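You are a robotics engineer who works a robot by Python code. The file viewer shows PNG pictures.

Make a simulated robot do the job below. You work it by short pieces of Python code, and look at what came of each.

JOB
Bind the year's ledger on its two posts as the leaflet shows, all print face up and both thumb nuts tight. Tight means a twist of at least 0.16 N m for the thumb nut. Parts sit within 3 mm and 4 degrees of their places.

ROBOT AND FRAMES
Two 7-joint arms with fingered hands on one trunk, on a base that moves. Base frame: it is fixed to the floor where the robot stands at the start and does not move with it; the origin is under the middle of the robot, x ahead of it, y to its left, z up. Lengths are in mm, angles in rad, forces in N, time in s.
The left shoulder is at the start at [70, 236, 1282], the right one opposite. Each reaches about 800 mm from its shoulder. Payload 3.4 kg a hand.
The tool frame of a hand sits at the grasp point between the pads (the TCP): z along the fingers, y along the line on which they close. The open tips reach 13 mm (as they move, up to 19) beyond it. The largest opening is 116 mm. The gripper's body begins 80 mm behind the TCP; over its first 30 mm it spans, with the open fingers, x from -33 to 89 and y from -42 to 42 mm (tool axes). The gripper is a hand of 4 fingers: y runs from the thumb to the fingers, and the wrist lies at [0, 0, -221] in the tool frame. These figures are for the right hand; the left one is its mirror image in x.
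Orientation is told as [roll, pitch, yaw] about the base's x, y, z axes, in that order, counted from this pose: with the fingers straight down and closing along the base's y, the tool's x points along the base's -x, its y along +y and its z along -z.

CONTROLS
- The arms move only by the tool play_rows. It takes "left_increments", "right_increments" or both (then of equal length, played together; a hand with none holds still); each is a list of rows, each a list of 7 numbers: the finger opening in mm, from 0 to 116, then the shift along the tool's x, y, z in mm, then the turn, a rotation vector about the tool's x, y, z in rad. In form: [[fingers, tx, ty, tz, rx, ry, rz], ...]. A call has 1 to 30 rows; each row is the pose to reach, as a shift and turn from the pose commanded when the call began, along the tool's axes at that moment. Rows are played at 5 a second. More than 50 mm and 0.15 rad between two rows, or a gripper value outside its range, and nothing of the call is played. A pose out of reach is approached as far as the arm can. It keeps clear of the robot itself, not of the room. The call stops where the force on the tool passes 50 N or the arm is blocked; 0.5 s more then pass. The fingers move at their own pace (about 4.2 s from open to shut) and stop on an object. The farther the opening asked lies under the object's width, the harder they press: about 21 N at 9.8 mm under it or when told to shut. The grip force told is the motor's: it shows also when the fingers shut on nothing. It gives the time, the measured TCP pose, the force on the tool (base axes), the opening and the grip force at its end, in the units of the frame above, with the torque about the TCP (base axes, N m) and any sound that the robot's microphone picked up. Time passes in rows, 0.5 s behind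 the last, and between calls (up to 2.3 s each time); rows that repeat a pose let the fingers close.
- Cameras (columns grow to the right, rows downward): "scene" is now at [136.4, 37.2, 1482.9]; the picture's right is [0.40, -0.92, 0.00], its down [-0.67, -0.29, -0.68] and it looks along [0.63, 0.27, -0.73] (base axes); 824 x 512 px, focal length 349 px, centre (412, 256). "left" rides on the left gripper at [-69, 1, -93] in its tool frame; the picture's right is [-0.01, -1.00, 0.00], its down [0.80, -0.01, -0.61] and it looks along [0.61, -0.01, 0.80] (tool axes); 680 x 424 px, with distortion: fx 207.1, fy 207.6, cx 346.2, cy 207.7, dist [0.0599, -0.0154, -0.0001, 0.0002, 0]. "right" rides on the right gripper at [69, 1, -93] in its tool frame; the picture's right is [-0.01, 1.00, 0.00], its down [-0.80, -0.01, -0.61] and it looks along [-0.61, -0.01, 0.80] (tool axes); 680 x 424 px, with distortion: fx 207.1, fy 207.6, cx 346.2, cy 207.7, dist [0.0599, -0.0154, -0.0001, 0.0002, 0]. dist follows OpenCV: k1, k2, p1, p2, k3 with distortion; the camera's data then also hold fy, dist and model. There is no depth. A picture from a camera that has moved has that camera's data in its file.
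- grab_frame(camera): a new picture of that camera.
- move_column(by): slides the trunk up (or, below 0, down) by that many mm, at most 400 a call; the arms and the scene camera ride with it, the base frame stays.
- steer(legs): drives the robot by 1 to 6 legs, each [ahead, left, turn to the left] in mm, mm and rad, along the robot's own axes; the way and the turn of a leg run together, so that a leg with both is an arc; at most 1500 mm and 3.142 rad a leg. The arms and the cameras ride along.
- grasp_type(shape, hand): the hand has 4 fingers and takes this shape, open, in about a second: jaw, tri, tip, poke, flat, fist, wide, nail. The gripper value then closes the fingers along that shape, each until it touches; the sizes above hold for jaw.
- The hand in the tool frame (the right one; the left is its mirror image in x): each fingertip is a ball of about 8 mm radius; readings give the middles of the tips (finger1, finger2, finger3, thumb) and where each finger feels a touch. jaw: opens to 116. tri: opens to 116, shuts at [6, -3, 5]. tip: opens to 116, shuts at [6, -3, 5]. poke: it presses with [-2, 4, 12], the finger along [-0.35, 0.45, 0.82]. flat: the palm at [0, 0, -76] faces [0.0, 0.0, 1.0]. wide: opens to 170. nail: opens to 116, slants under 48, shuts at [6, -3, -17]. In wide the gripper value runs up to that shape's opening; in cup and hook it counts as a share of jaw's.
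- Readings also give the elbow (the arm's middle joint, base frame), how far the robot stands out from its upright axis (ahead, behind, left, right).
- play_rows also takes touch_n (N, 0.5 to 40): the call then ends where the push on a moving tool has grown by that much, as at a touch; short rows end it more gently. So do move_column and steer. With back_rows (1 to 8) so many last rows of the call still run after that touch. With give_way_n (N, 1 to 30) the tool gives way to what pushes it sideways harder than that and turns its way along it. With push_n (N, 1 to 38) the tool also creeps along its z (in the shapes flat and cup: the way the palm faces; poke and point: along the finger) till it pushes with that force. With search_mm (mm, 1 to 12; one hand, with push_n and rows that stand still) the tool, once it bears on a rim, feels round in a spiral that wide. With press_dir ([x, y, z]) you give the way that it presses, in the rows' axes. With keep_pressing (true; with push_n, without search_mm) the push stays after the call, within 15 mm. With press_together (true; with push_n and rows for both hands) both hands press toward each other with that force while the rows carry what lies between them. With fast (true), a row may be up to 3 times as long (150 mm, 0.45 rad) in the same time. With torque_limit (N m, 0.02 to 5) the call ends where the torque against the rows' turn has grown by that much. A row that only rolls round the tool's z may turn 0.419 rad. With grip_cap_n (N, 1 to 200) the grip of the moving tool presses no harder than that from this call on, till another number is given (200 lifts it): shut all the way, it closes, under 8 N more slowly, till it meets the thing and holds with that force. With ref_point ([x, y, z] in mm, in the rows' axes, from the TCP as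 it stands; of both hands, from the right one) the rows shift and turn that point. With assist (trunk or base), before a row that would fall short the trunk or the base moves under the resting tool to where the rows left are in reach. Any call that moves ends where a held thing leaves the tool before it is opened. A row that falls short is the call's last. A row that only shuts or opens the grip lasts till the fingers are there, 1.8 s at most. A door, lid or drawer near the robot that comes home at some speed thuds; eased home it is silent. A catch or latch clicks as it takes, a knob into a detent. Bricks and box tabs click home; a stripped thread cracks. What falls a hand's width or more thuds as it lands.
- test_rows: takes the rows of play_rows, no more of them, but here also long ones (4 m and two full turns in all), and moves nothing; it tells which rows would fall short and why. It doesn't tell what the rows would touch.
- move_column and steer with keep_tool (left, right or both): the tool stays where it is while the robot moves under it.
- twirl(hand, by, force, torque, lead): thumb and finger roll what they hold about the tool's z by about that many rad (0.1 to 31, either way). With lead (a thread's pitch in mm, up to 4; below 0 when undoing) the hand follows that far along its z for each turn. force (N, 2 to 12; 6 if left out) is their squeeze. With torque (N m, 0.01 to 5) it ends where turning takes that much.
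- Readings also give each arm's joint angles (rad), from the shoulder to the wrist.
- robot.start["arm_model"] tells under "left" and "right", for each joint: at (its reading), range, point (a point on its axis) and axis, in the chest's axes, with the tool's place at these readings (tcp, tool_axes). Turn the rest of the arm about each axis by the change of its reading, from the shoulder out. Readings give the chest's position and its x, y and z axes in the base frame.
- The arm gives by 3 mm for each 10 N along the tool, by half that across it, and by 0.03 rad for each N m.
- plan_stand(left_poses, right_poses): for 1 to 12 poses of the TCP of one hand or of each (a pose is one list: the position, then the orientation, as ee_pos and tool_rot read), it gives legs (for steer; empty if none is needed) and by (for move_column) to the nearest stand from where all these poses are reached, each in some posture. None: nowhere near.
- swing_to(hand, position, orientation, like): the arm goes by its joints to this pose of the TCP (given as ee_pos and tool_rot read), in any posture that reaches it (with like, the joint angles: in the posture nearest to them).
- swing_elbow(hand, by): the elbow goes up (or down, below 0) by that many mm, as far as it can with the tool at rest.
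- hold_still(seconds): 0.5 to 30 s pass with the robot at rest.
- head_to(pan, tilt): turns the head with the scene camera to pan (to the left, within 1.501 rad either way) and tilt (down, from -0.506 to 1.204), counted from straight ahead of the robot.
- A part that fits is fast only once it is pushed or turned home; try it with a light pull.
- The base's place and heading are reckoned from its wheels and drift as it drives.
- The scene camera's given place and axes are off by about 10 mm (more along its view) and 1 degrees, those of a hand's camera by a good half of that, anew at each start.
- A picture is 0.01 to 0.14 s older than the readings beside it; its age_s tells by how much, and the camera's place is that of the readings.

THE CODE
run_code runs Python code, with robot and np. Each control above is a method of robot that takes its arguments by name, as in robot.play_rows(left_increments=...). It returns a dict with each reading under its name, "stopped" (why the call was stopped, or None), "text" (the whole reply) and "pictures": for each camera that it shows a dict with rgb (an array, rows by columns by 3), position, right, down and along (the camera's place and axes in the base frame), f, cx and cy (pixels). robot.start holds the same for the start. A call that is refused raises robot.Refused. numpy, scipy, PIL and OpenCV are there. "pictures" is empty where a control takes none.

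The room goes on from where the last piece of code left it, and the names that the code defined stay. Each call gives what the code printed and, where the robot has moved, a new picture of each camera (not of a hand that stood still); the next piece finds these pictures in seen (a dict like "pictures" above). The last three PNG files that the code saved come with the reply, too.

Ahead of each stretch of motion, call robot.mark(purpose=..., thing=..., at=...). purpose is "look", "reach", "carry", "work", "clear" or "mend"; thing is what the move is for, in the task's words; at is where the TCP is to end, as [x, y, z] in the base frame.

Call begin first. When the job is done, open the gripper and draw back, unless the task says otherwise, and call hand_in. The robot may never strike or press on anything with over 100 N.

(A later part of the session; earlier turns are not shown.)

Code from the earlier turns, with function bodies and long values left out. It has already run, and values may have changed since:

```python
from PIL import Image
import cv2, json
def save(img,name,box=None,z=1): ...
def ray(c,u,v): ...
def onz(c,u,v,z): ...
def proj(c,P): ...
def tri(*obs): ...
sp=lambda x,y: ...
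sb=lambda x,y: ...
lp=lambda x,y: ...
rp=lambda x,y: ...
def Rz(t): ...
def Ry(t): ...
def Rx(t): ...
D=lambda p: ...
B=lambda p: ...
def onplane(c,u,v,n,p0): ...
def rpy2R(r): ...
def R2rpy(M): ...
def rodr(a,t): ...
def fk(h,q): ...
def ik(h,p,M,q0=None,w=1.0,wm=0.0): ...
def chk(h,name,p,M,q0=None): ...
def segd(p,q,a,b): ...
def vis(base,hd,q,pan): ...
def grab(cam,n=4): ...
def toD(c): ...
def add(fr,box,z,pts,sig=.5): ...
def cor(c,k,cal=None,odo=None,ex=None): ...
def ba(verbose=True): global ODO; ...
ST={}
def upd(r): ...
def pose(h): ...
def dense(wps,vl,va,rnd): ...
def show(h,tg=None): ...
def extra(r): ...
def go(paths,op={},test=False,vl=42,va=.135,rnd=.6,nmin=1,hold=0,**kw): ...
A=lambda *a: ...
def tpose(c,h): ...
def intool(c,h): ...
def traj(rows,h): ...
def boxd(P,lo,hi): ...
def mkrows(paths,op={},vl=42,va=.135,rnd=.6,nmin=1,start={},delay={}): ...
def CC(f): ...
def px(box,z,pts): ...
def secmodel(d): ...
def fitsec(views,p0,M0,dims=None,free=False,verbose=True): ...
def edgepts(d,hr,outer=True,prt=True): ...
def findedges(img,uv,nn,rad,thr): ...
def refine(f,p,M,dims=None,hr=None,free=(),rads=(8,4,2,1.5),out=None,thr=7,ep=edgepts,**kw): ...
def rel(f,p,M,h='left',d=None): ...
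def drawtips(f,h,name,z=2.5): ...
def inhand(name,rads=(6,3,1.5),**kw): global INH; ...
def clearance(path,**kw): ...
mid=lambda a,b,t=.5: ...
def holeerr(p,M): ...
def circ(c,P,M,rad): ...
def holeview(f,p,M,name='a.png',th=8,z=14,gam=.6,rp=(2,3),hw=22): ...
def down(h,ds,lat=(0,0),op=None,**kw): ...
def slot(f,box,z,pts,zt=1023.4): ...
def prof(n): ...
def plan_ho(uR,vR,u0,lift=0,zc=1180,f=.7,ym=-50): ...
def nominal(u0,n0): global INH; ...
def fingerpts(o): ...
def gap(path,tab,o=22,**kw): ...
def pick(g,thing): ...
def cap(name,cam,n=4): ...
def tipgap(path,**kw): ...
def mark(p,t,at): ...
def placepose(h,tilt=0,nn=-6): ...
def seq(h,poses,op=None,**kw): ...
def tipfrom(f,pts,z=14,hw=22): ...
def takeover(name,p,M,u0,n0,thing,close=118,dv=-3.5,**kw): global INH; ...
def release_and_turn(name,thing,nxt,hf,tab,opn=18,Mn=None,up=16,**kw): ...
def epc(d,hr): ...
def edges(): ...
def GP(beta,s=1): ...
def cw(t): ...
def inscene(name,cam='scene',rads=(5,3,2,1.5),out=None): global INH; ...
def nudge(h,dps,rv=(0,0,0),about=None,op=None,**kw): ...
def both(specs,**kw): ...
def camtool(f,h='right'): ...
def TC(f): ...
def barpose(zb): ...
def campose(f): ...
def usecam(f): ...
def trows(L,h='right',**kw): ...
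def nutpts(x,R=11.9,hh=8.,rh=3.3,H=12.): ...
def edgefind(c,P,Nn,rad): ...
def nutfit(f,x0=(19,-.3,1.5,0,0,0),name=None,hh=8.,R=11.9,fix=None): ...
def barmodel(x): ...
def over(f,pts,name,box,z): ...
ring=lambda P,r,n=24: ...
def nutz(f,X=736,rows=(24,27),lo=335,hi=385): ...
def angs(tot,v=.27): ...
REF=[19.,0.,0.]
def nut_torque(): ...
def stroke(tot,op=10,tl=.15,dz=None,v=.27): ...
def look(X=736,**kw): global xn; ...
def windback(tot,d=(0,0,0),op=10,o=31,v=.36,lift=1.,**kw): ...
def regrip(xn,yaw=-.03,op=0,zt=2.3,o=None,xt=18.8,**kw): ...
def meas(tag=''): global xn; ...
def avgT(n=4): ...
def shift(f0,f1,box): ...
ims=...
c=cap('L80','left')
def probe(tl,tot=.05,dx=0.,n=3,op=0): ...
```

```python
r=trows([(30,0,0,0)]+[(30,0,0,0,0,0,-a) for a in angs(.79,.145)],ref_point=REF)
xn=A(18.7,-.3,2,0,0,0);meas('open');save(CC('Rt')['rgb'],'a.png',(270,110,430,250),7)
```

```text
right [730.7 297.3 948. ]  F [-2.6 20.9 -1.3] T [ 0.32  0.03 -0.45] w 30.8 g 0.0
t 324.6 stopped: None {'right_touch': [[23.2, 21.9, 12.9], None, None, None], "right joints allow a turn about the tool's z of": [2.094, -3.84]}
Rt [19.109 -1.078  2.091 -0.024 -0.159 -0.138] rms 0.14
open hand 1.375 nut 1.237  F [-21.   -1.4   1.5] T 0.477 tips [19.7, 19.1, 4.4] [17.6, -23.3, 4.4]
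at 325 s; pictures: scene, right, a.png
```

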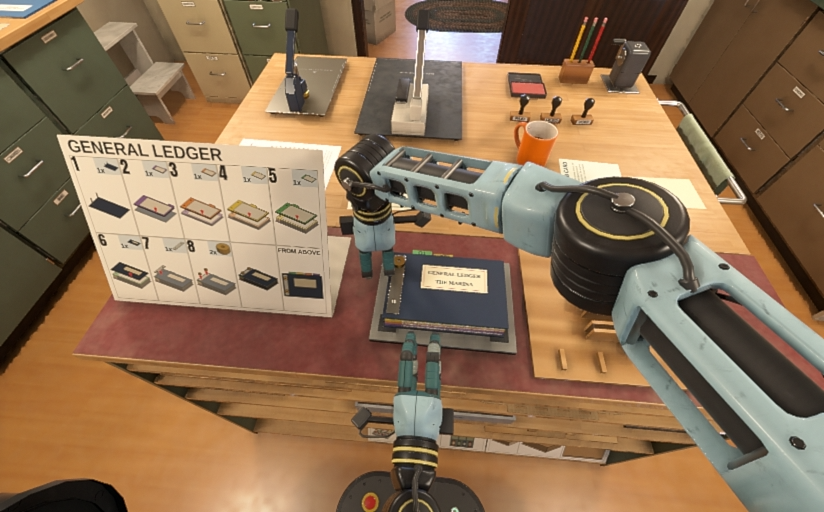

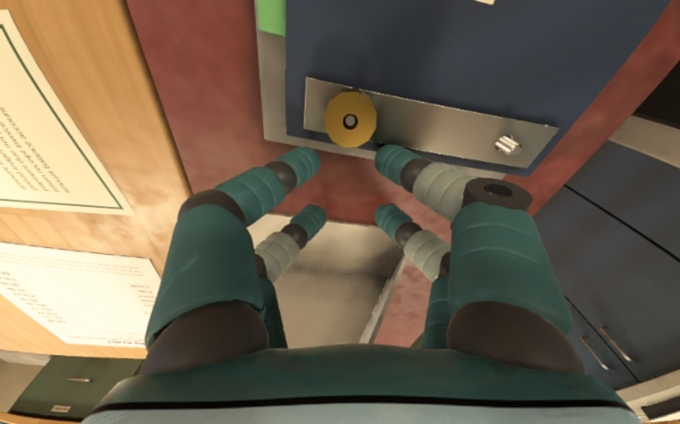

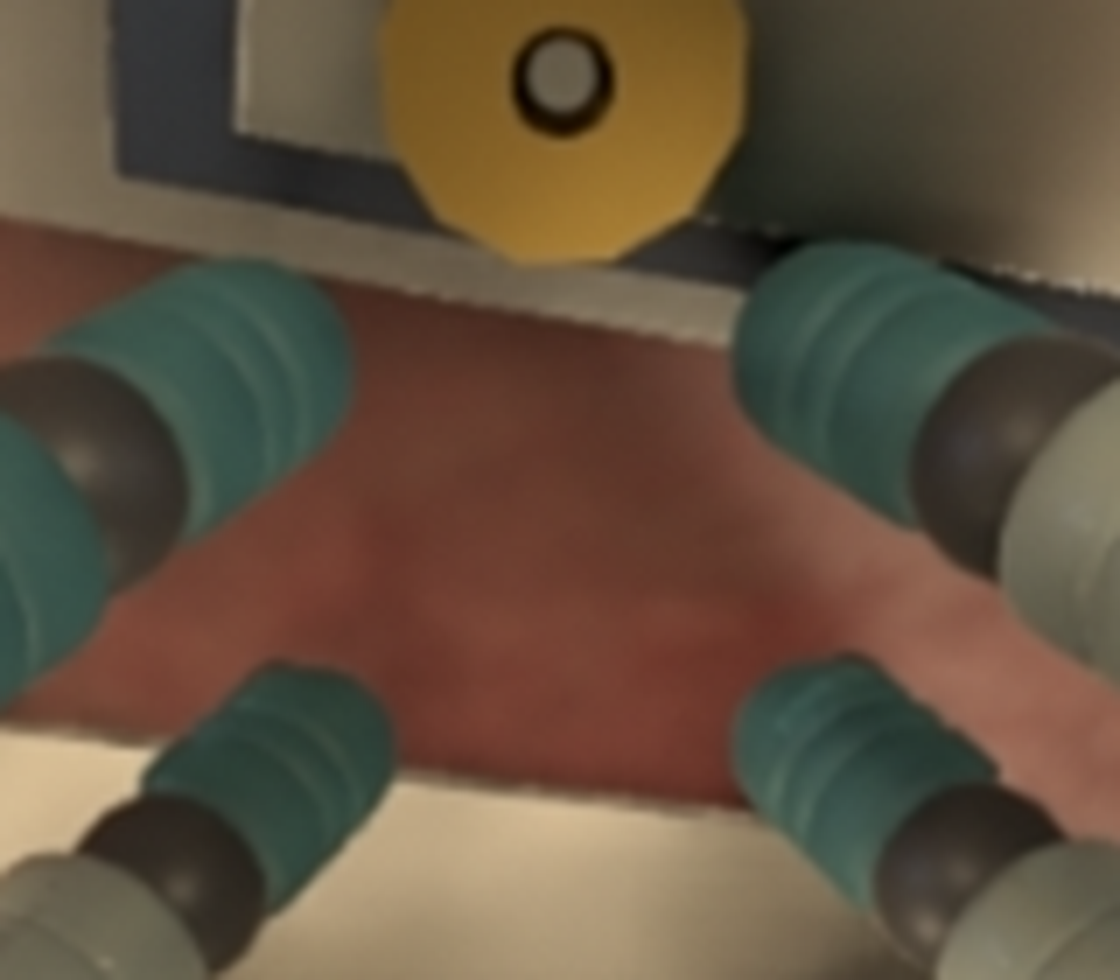

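```python
mark('mend','thumb nut',A(731,298,952))
r=trows([(30,-3,0,0),(30,-7,0,0),(30,-10,0,-.5),(32,-12,0,-2),(34,-12,0,-4),(34,-12,0,-5)])
c=cap('R45','right');save(c['rgb'],'a.png',None,2.2)
c=cap('S16','scene');Image.fromarray(np.vstack([cv2.resize(CC(f)['rgb'][230:370,300:560],None,fx=4,fy=4,interpolation=cv2.INTER_CUBIC) for f in('S15','S16')])).save('c.png')
c=cap('L81','left');save(c['rgb'],'b.png',(200,0,420,160),6)
print(ST['chest position'],ST['robot x, y, heading'])
```

```text
right [732.3 299.7 952.2]  F [ 0.5  0.6 -0.4] T [-0.02 -0.02  0.01] w 35.1 g 0.0
t 326.0 stopped: None {"right joints allow a turn about the tool's z of": [2.094, -3.84]}
[142.3, 273.9, 1280.8] [140.0, 271.7, 0.391]
at 326 s; pictures: scene, right, a.png, c.png, b.png
```

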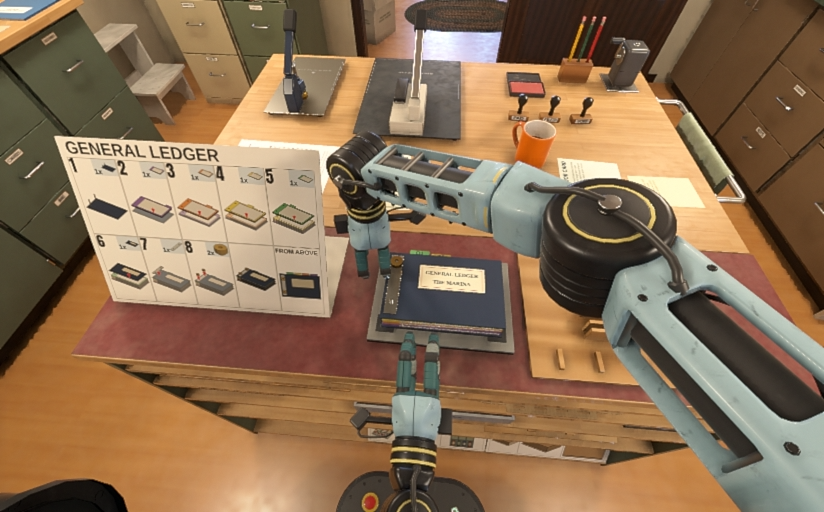

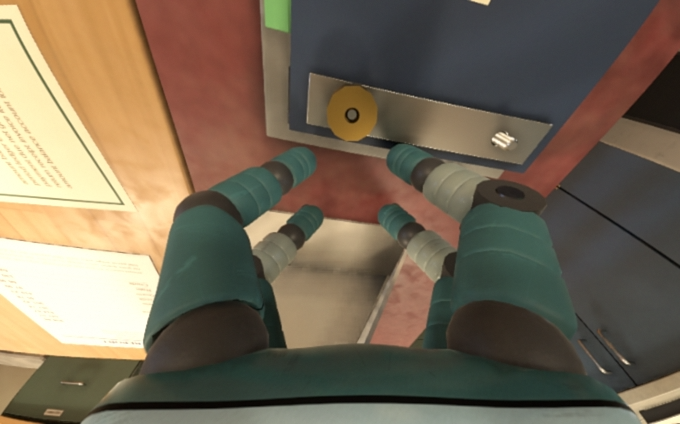

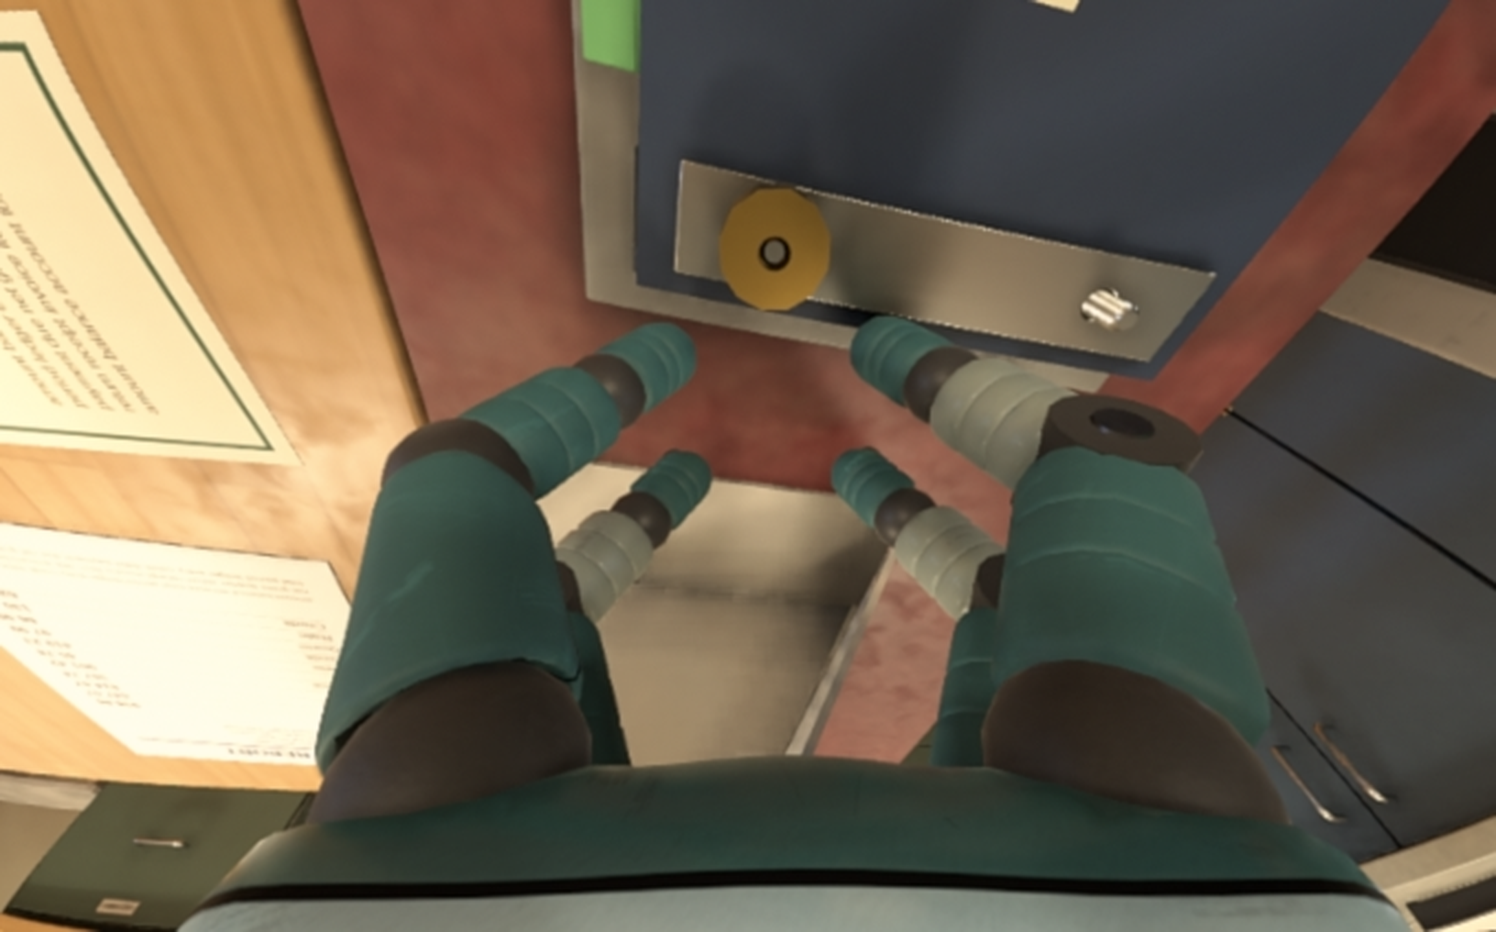

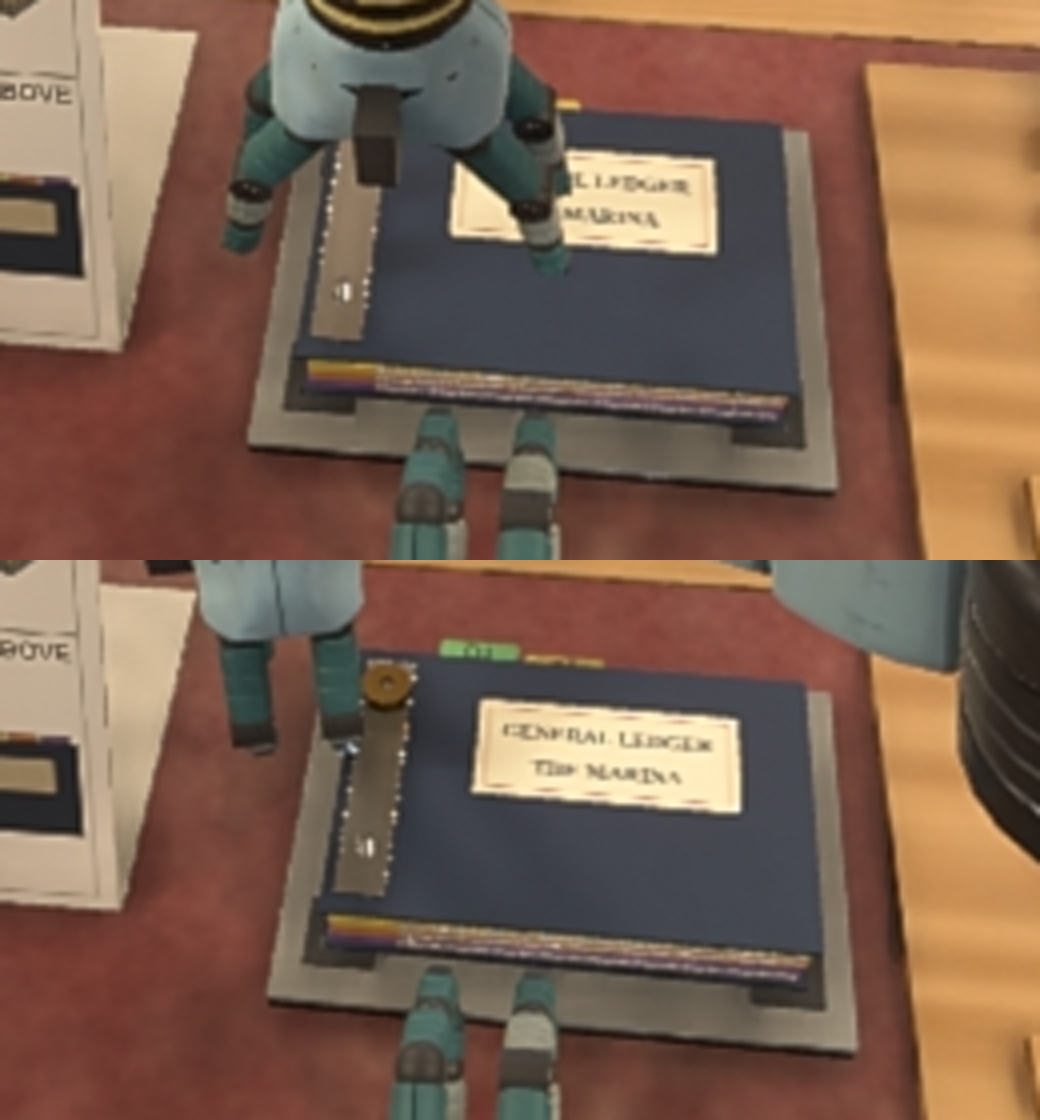

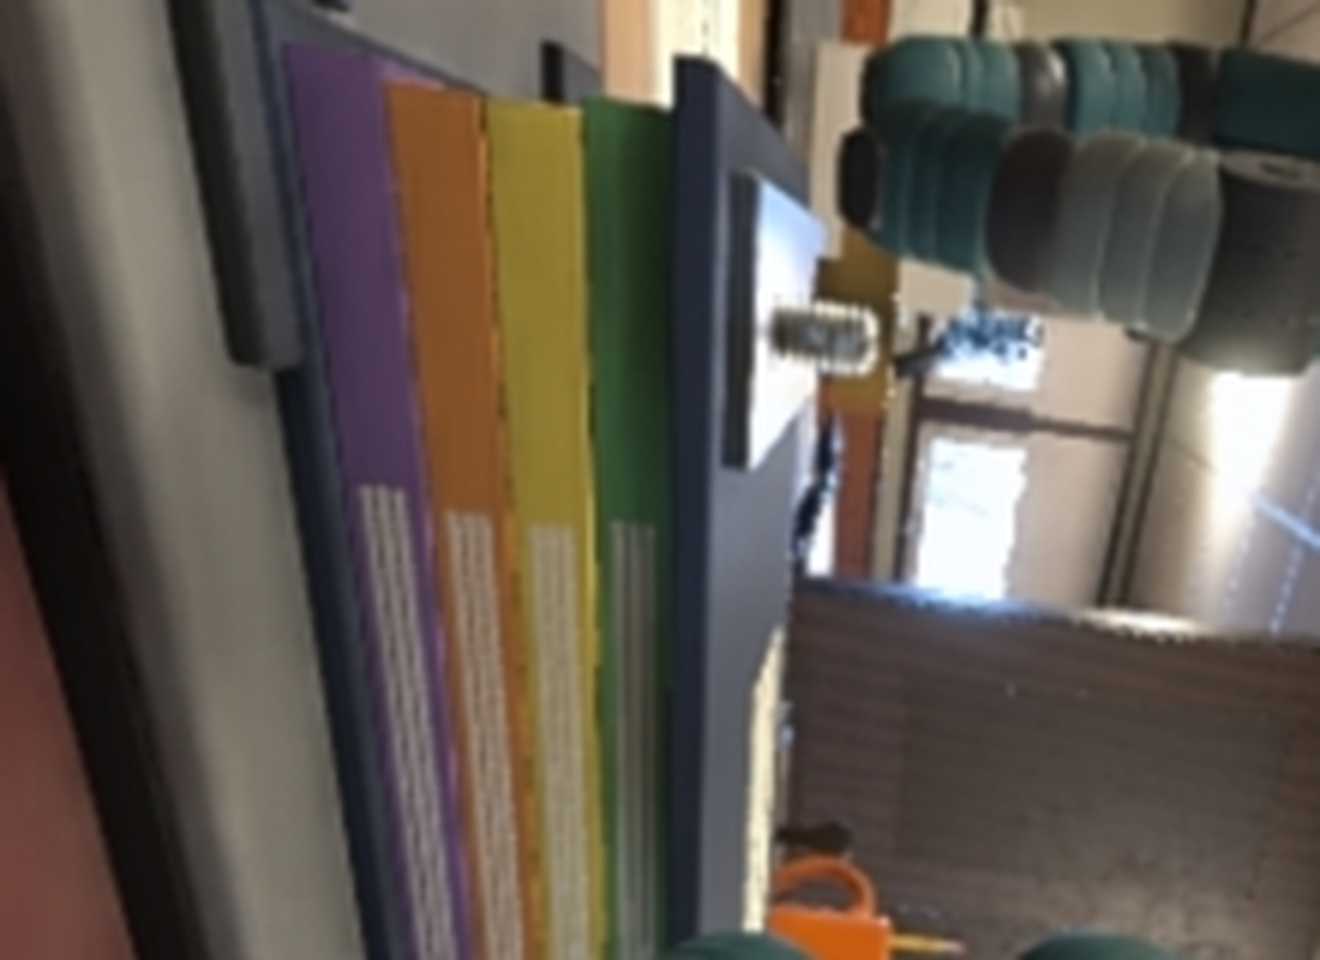

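```python
c=TC('R45');q=onz(c,774/2.2-.5,253/2.2-.5,6);print(q)
for y0 in(-.2,0,.2): xx=nutfit('R45',(q[0],q[1],6,0,0,y0),hh=9)
print(campose('R45')[0],pose('right')[0])
cr=CC('R45')
for q in[(682,160),(675,272),(1216,273),(1148,361)]: print(onz(cr,q[0]/2.2-.5,q[1]/2.2-.5,935).round(1))
save(cr['rgb'],'a.png',(315,75,390,150),12)
```

```text
[40.407  0.667  6.   ]
R45 [39.981  0.896  6.581  0.027  0.013 -0.12 ] rms 0.32
R45 [39.967  0.835  6.512 -0.014  0.027  0.002] rms 0.33
R45 [40.008  0.782  6.422 -0.041  0.017  0.136] rms 0.33
[730.765 300.142 952.675] [732.289 299.725 952.2  ]
[759.5 249.5 935. ]
[759.6 271.5 935. ]
[635.9 250.1 935. ]
[635.8 272.2 935. ]
at 326 s; pictures: a.png
```

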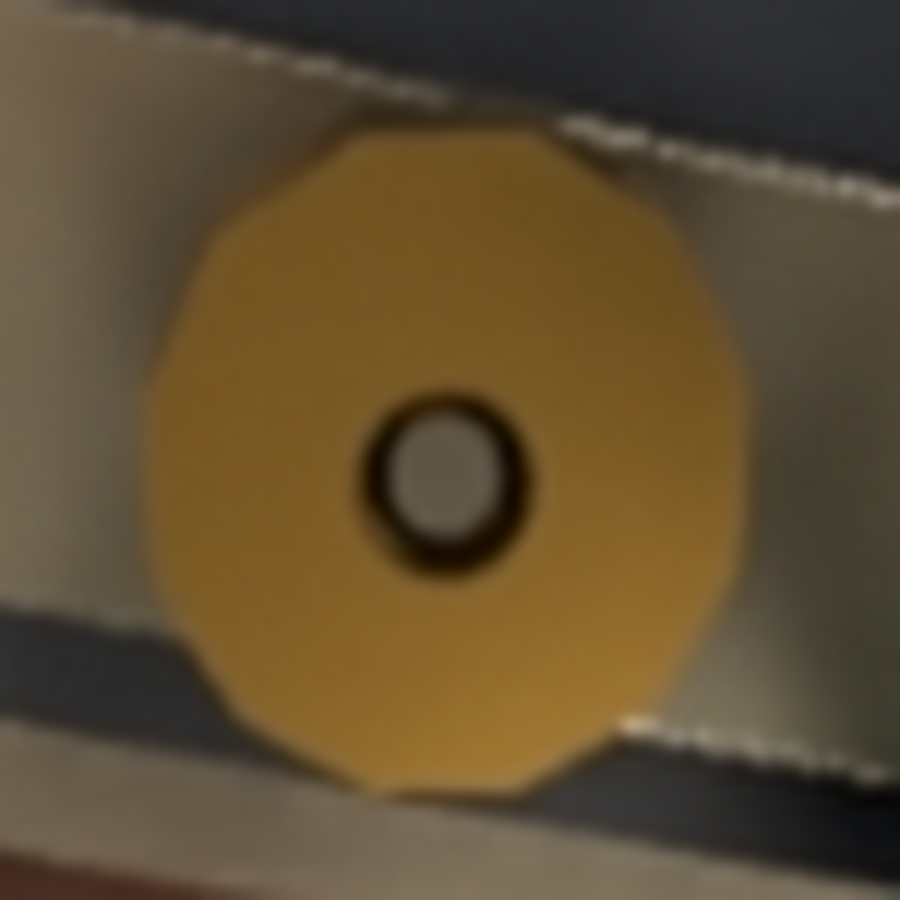

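```python
th=2.85-1.375;rows=[]
for a in angs(th,.145):
    f=a/th;d=Rz(a)@A(21.5,1.0,0)*f;rows.append((33,d[0],d[1],0,0,0,a))
rows+=[rows[-1][:3]+(z,)+rows[-1][4:] for z in(1.5,3.5,4.8)]
r=trows(rows,ref_point=[40,.8,0],touch_n=4)
xn=A(18.5,-.2,1.5,0,0,.08);meas('open');save(CC('Rt')['rgb'],'a.png',(270,110,430,250),7)
c=cap('L82','left');save(c['rgb'],'b.png',(290,10,400,110),10)
```

```text
right [757.1 266.7 949. ]  F [-0.6  0.2  0.1] T [ 0.   -0.02  0.02] w 33.0 g 0.1
t 329.6 stopped: None {"right joints allow a turn about the tool's z of": [0.698, -5.236]}
Rt [17.897 -1.439  2.504 -0.01  -0.001  0.09 ] rms 0.16
open hand 2.838 nut 2.928  F [ 0.5  0.4 -0.1] T -0.027 tips [19.3, 23.9, 5.6] [18.3, -25.0, 5.7]
at 330 s; pictures: scene, right, a.png, b.png
```

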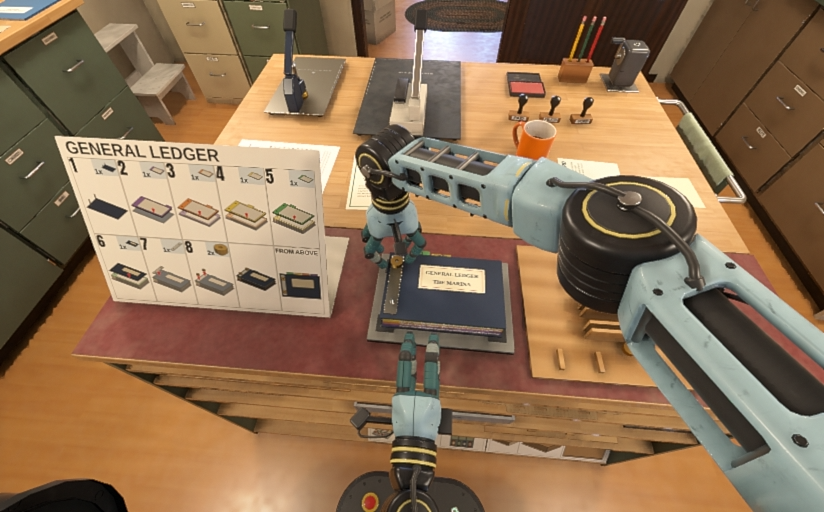

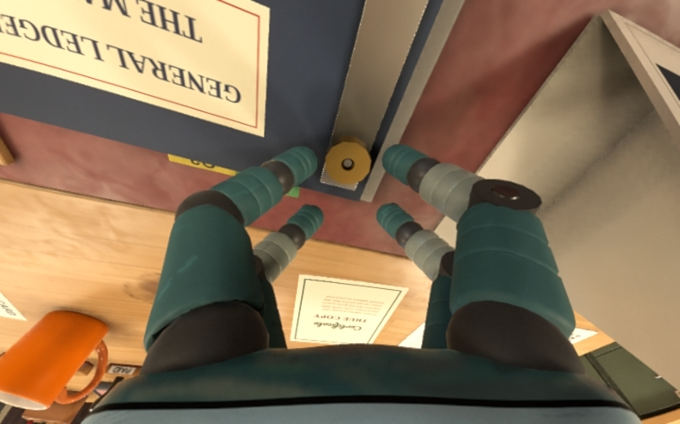

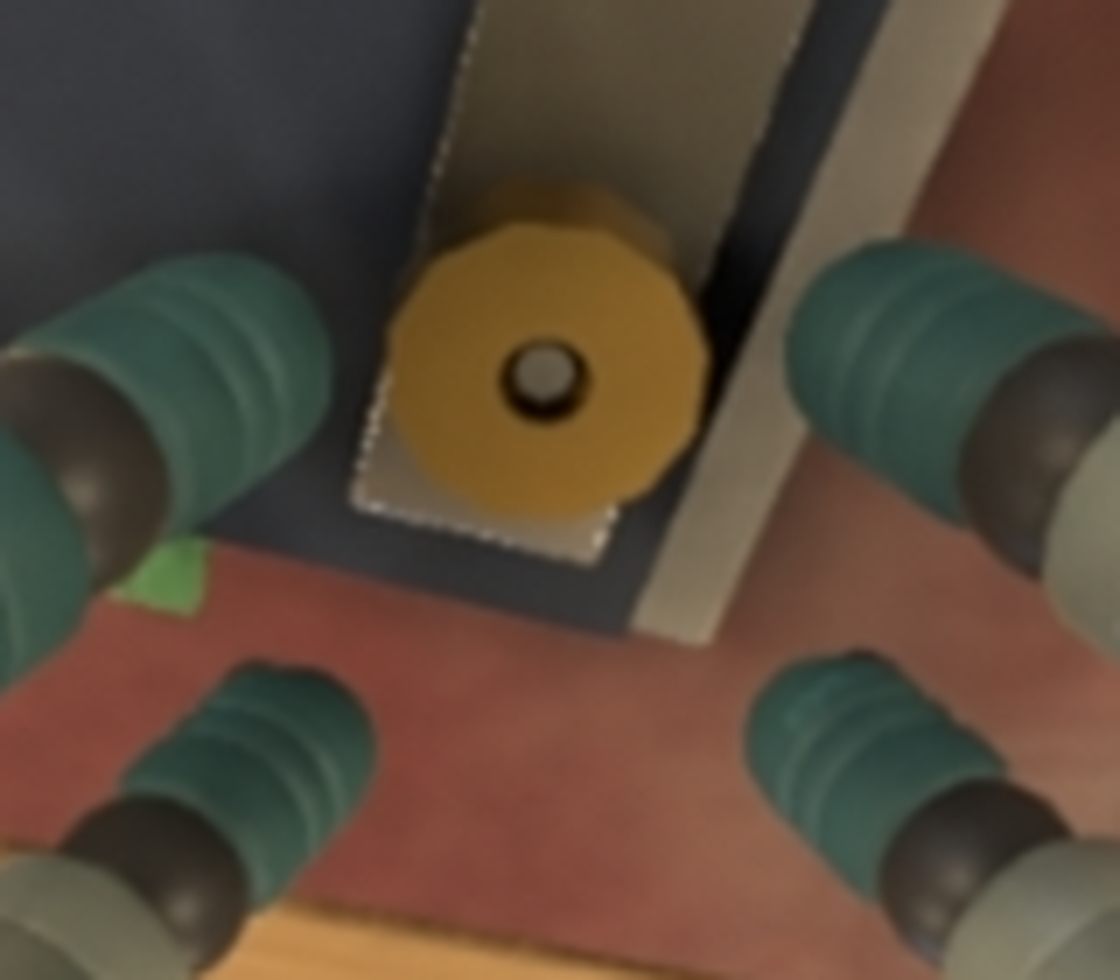

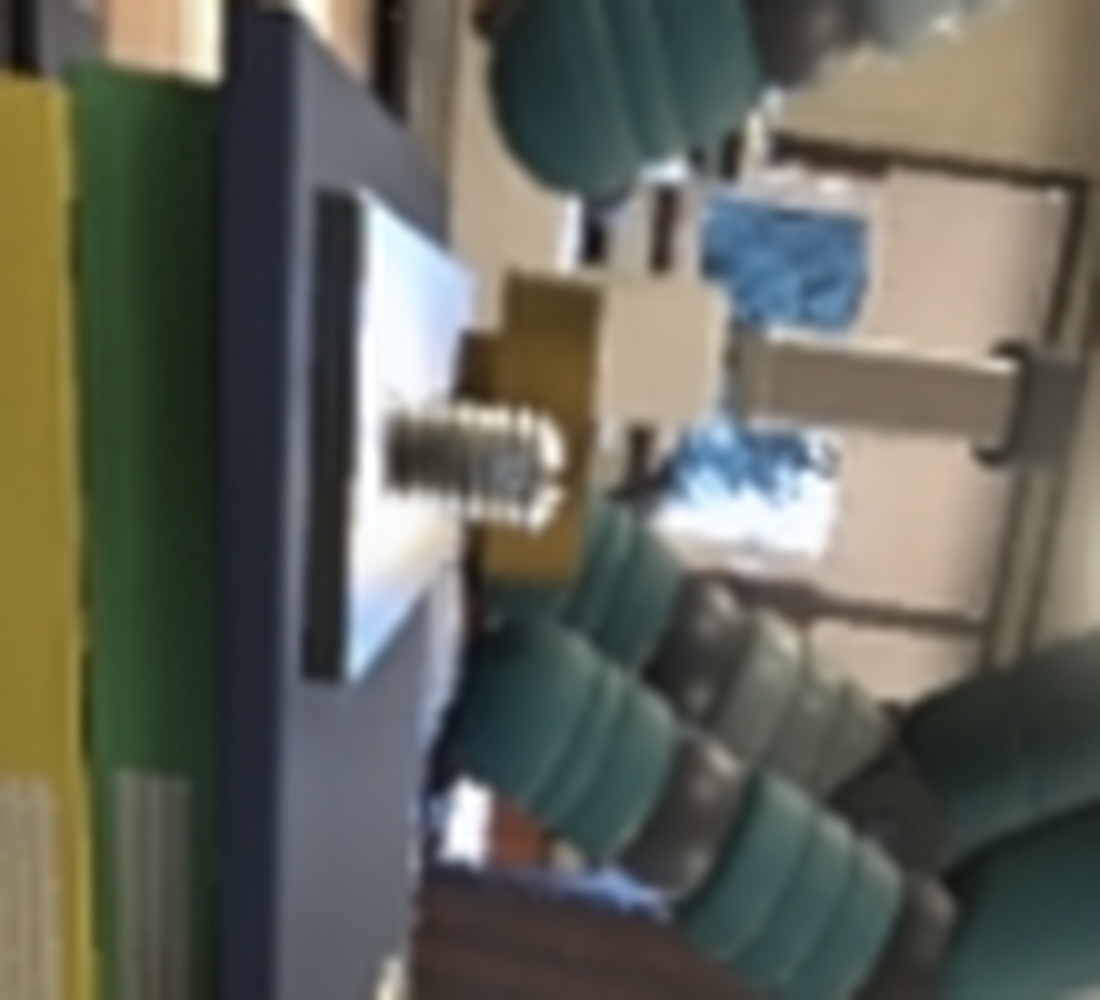

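```python
d=[-.4,-1.0,1.8]
r=trows([[28]+[v*.6 for v in d]]+[[0]+d]*4)
xn=A(18.4,-.4,.7,0,0,.09);meas('grip')
mark('work','thumb nut',pose('right')[0])
r=trows([(0,0,0,0,0,0,a) for a in(.13,.275,.42)],ref_point=REF,torque_limit=.17)
def meas(tag='',guess=None):
    global xn
    cap('Rt','right',3);p,M=campose('Rt');hy=-np.arctan2(M[1,0],M[0,0]);hy+=6.2832*(hy<-2.4);best=None
    c=TC('Rt');import io,contextlib
    for y0 in(-.26,-.13,0,.13):
        with contextlib.redirect_stdout(io.StringIO()): x=nutfit('Rt',np.r_[xn[:3],0,0,y0],hh=9);x=nutfit('Rt',np.r_[x[:2],xn[2],x[3:]],hh=9)
        P,Nn,tg=nutpts(x,11.9,9);E,dd,w=edgefind(c,P,Nn,1.2);e=np.mean(np.minimum(abs(((proj(c,P)-E)*dd).sum(1)),.5)[tg==0])
        if best is None or e<best[0]: best=(e,x)
    xn=best[1];xn[5]=(xn[5]+.2618)%.5236-.2618;F,T=nut_torque()
    print(tag,xn.round(2),'e %.2f hand %.3f nut %.3f (mod %.3f) F'%(best[0],hy,hy+xn[5],(hy+xn[5])%.5236),F,'T',T);return F,T
meas('after');save(CC('Rt')['rgb'],'a.png',(270,110,430,250),7)
```

```text
right [756.7 265.2 945.6]  F [-0.3  0.2  0. ] T [ 0.03 -0.03 -0.06] w 12.9 g 20.8
t 332.0 stopped: None {'left_mean force': [-0.04, 0.21, 0.05], 'right_mean force': [-0.15, 0.19, -0.15], 'right_touch': [[18.8, 11.5, 3.8], None, None, [17.7, -10.9, 3.5]], "right joints allow a turn about the tool's z of": [0.698, -5.236]}
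Rt [17.823 -0.584  0.247 -0.011 -0.003  0.11 ] rms 0.19
grip hand 2.838 nut 2.949  F [0.2 0.3 0. ] T 0.054 tips [19.0, 16.2, 4.3] [19.3, -15.9, 3.9]
right [758.3 258.9 945.9]  F [-1.6  0.8  0.3] T [ 0.03 -0.01  0.19] w 12.7 g 21.1
t 333.5 stopped: stopped in row 3 (right hand): the torque grew by the amount asked; the commanded pose is now the measured one {'right_touch': [[18.6, 11.1, 4.7], None, None, [17.8, -10.7, 4.0]], "right joints allow a turn about the tool's z of": [0.349, -5.585], 'stopped in row 3 (right hand)': 'the torque grew by the amount asked; the commanded pose is now the measured one'}
after [17.75 -0.53  0.01  0.01  0.   -0.1 ] e 0.18 hand 3.246 nut 3.144 (mod 0.003) F [ 1.7  0.6 -0.3] T -0.202
at 334 s; pictures: scene, right, a.png
```

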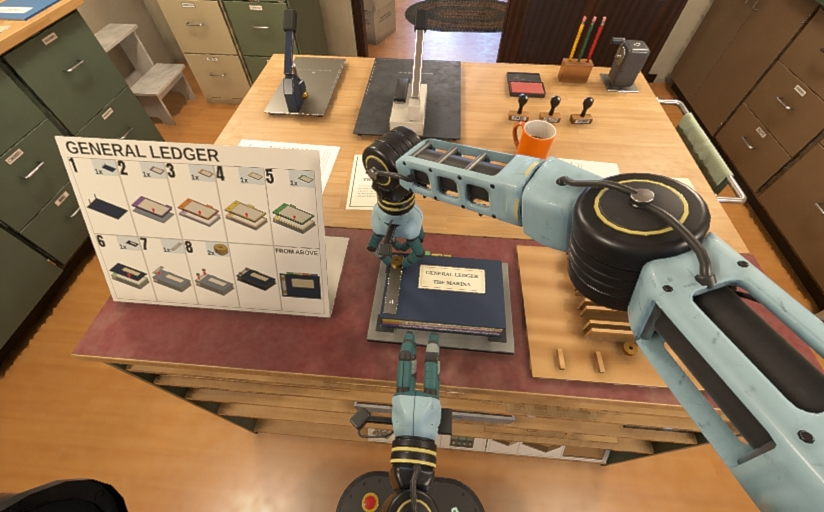

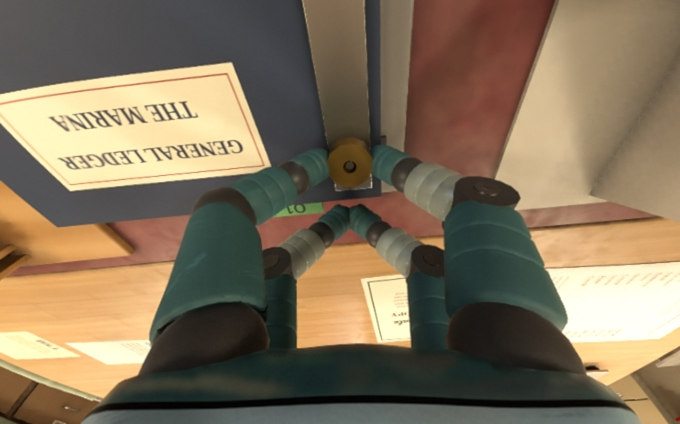

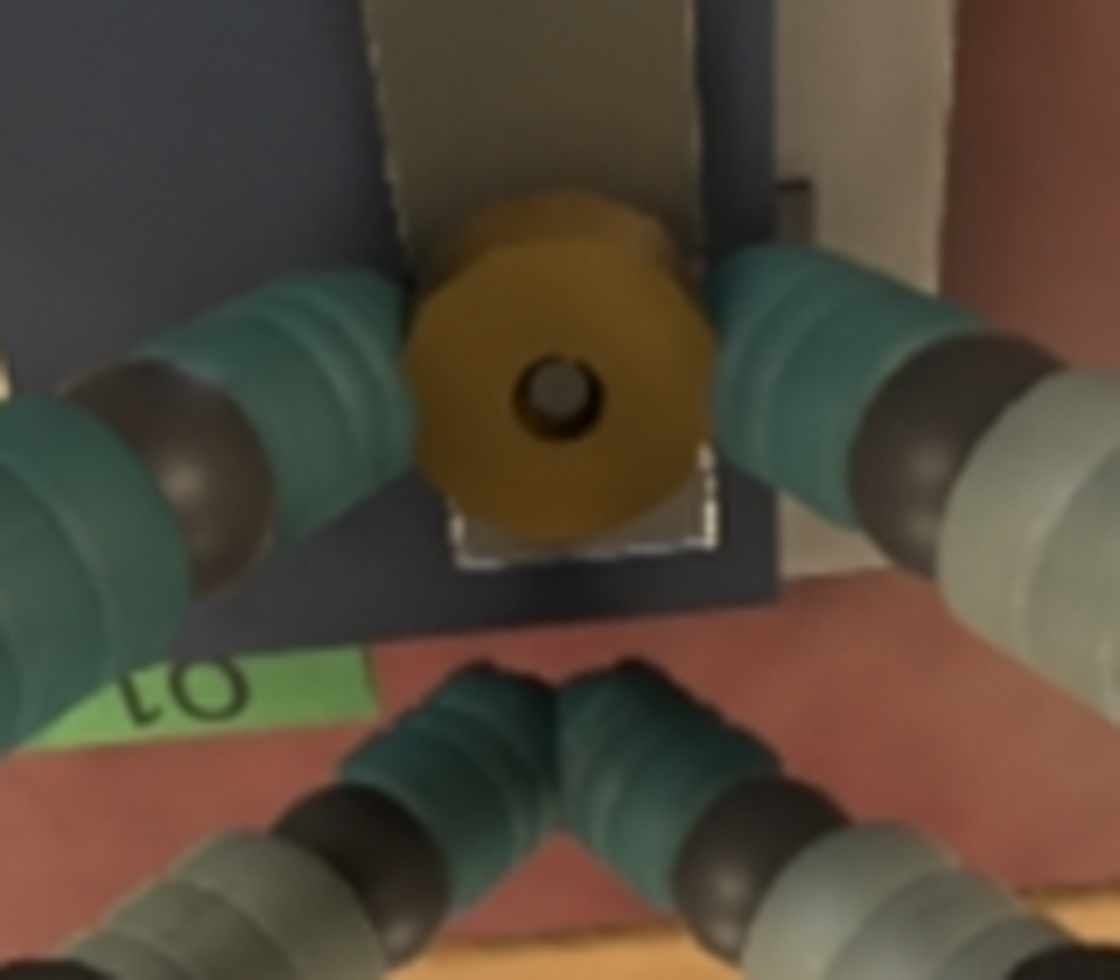

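```python
avgT(3);meas('rest')
```

```text
[ 1.32 -0.26 -0.14] [-0.022  0.004 -0.16 ] -0.155 [[17.4, 10.9, 4.2], None, None, [18.2, -10.9, 3.7]] 21.5
[ 0.62 -0.55  0.05] [-0.031  0.001 -0.2  ] -0.189 [[18.1, 10.9, 3.9], None, None, [17.6, -10.2, 4.0]] 21.3
[ 0.73 -0.18  0.08] [ 0.    0.   -0.21] -0.207 [[18.2, 11.2, 3.6], None, None, [17.9, -10.8, 4.1]] 20.6
mean -0.184
rest [17.64 -0.55  0.11 -0.    0.   -0.12] e 0.16 hand 3.245 nut 3.130 (mod 0.512) F [ 0.9  0.1 -0.1] T -0.211
at 335 s; pictures: scene
```

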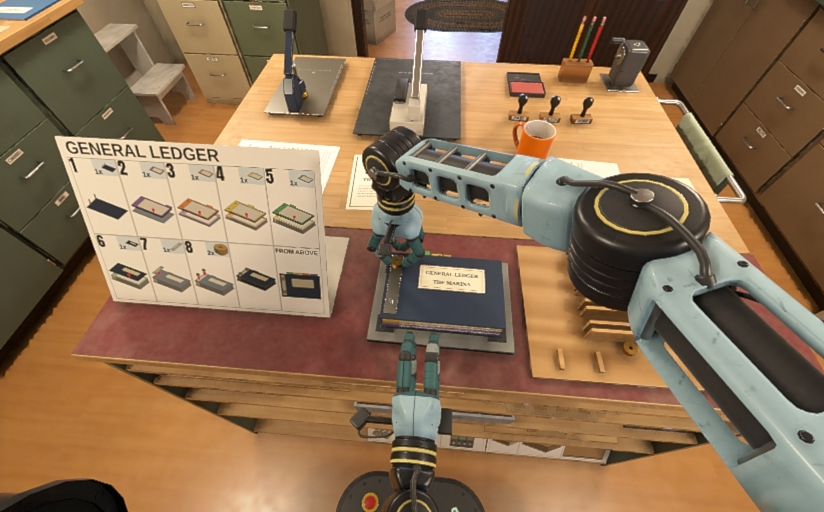

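```python
r=trows([(0,0,0,0,0,0,a) for a in(.06,.13)],ref_point=REF,torque_limit=.09)
meas('after');avgT(2)
```

```text
right [756.7 256.5 944.4]  F [-0.8 -0.5 -0.7] T [0.04 0.02 0.15] w 12.8 g 21.1
t 336.1 stopped: None {'right_touch': [[17.7, 11.7, 3.7], None, None, [17.9, -11.4, 3.8]], "right joints allow a turn about the tool's z of": [0.175, -5.76]}
after [17.85 -0.59 -0.16  0.    0.   -0.09] e 0.16 hand 3.370 nut 3.278 (mod 0.136) F [ 0.6 -0.7  0.7] T -0.137
[1.02 0.08 0.24] [ 0.01  -0.059 -0.13 ] -0.131 [[17.9, 10.5, 3.3], None, None, [17.5, -11.1, 4.1]] 20.9
[0.99 0.78 0.28] [-0.017 -0.013 -0.15 ] -0.165 [[18.1, 11.5, 3.4], None, None, [18.0, -11.2, 3.4]] 20.9
mean -0.148
at 337 s; pictures: scene, right
```

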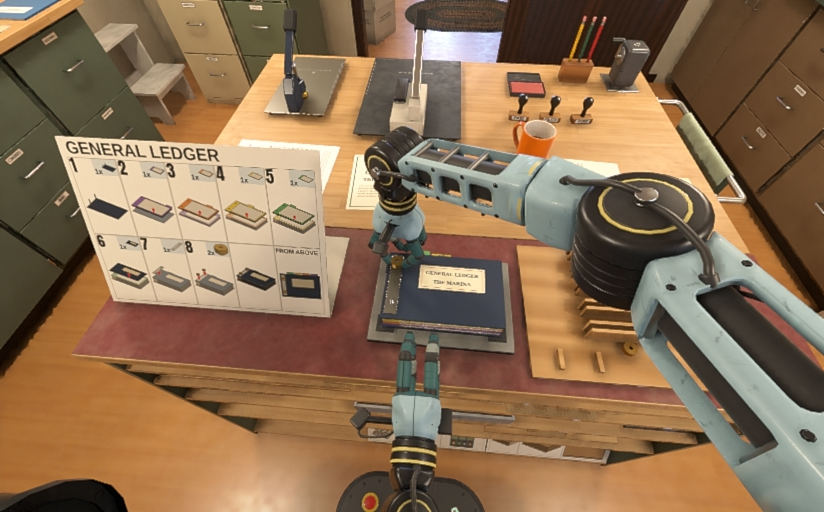

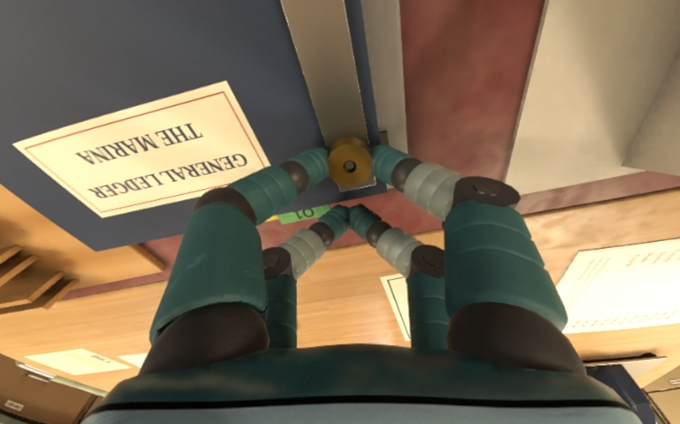

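```python
def tighten(back,fwd,tl=.25,d=(0,0,0)):
    rows=[(29,0,0,0),(29,0,0,-1,0,0,-.03)]+[(29,d[0]*a/back,d[1]*a/back,-1,0,0,-a) for a in np.linspace(0,back,int(np.ceil(back/.14))+1)[1:]]
    rows+=[(29,d[0],d[1],d[2],0,0,-back)]+[(0,d[0],d[1],d[2],0,0,-back)]*3
    r=trows(rows,ref_point=REF);F,T=meas('grip')
    if r['stopped'] or np.hypot(*F[:2])>4: return r
    r=trows([(0,0,0,0,0,0,a) for a in np.linspace(0,fwd,int(np.ceil(fwd/.125))+1)[1:]],ref_point=REF,torque_limit=tl);meas('after');avgT(2);return r
r=tighten(.6,.6)
```

```text
right [755.2 267.  944.9]  F [-1.2 -0.6  0.4] T [ 0.04 -0.01  0.04] w 13.6 g 20.6
t 342.1 stopped: None {'left_mean force': [0.0, -0.18, 0.08], 'right_mean force': [-0.12, -0.16, 0.2], 'right_touch': [[18.6, 11.1, 3.8], None, None, [19.1, -10.6, 3.3]], "right joints allow a turn about the tool's z of": [0.698, -5.061]}
grip [17.71 -0.56 -0.85 -0.   -0.01  0.01] e 0.14 hand 2.784 nut 2.794 (mod 0.176) F [ 1.3 -0.1 -0.4] T -0.038
right [754.7 257.1 945.2]  F [-6.   0.9 -0.3] T [ 0.04 -0.02  0.13] w 13.4 g 20.9
t 343.9 stopped: None {'right_touch': [[17.0, 10.9, 4.2], None, None, [17.1, -11.4, 2.6]], "right joints allow a turn about the tool's z of": [0.175, -5.76]}
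after [18.07  0.13 -1.94 -0.23 -0.11  0.07] e 0.36 hand 3.375 nut 3.443 (mod 0.301) F [ 6.1 -0.5  0.3] T -0.12
[ 5.51 -0.31  0.1 ] [-0.019 -0.003 -0.12 ] -0.114 [[17.0, 10.7, 3.4], None, None, [16.4, -11.2, 3.5]] 21.1
[6.2  0.13 0.2 ] [-0.032  0.015 -0.12 ] -0.123 [[16.9, 10.4, 4.7], None, None, [17.1, -10.9, 3.0]] 21.5
mean -0.118
at 345 s; pictures: scene
```

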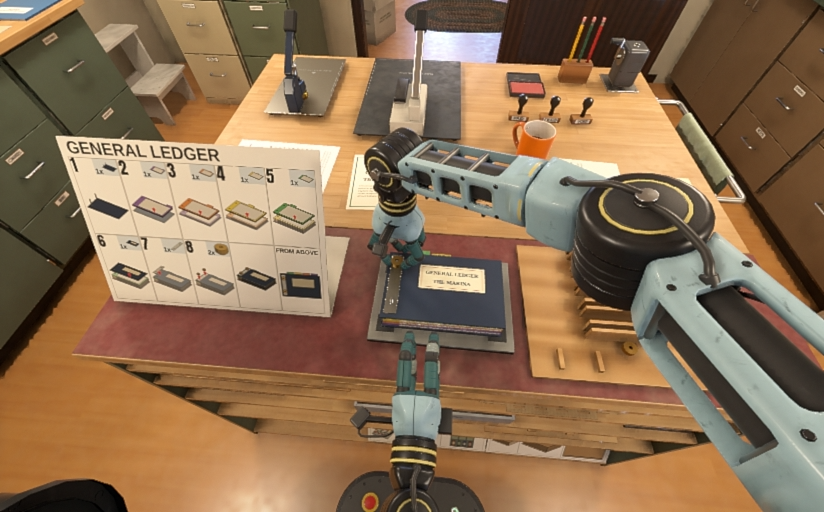

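```python
xn=A(15.5,-.5,-.5,0,0,0);meas('after');nutfit('Rt',xn,hh=9,name='a.png')
c=cap('L83','left');save(c['rgb'],'b.png',(290,10,400,110),10)
```

```text
after [14.67 -0.51 -0.61 -0.01 -0.    0.22] e 0.19 hand 3.376 nut 3.599 (mod 0.457) F [ 5.8 -1.   0.6] T -0.102
Rt [14.683 -0.509 -0.621 -0.011 -0.004  0.228] rms 0.25
at 345 s; pictures: a.png, b.png
```

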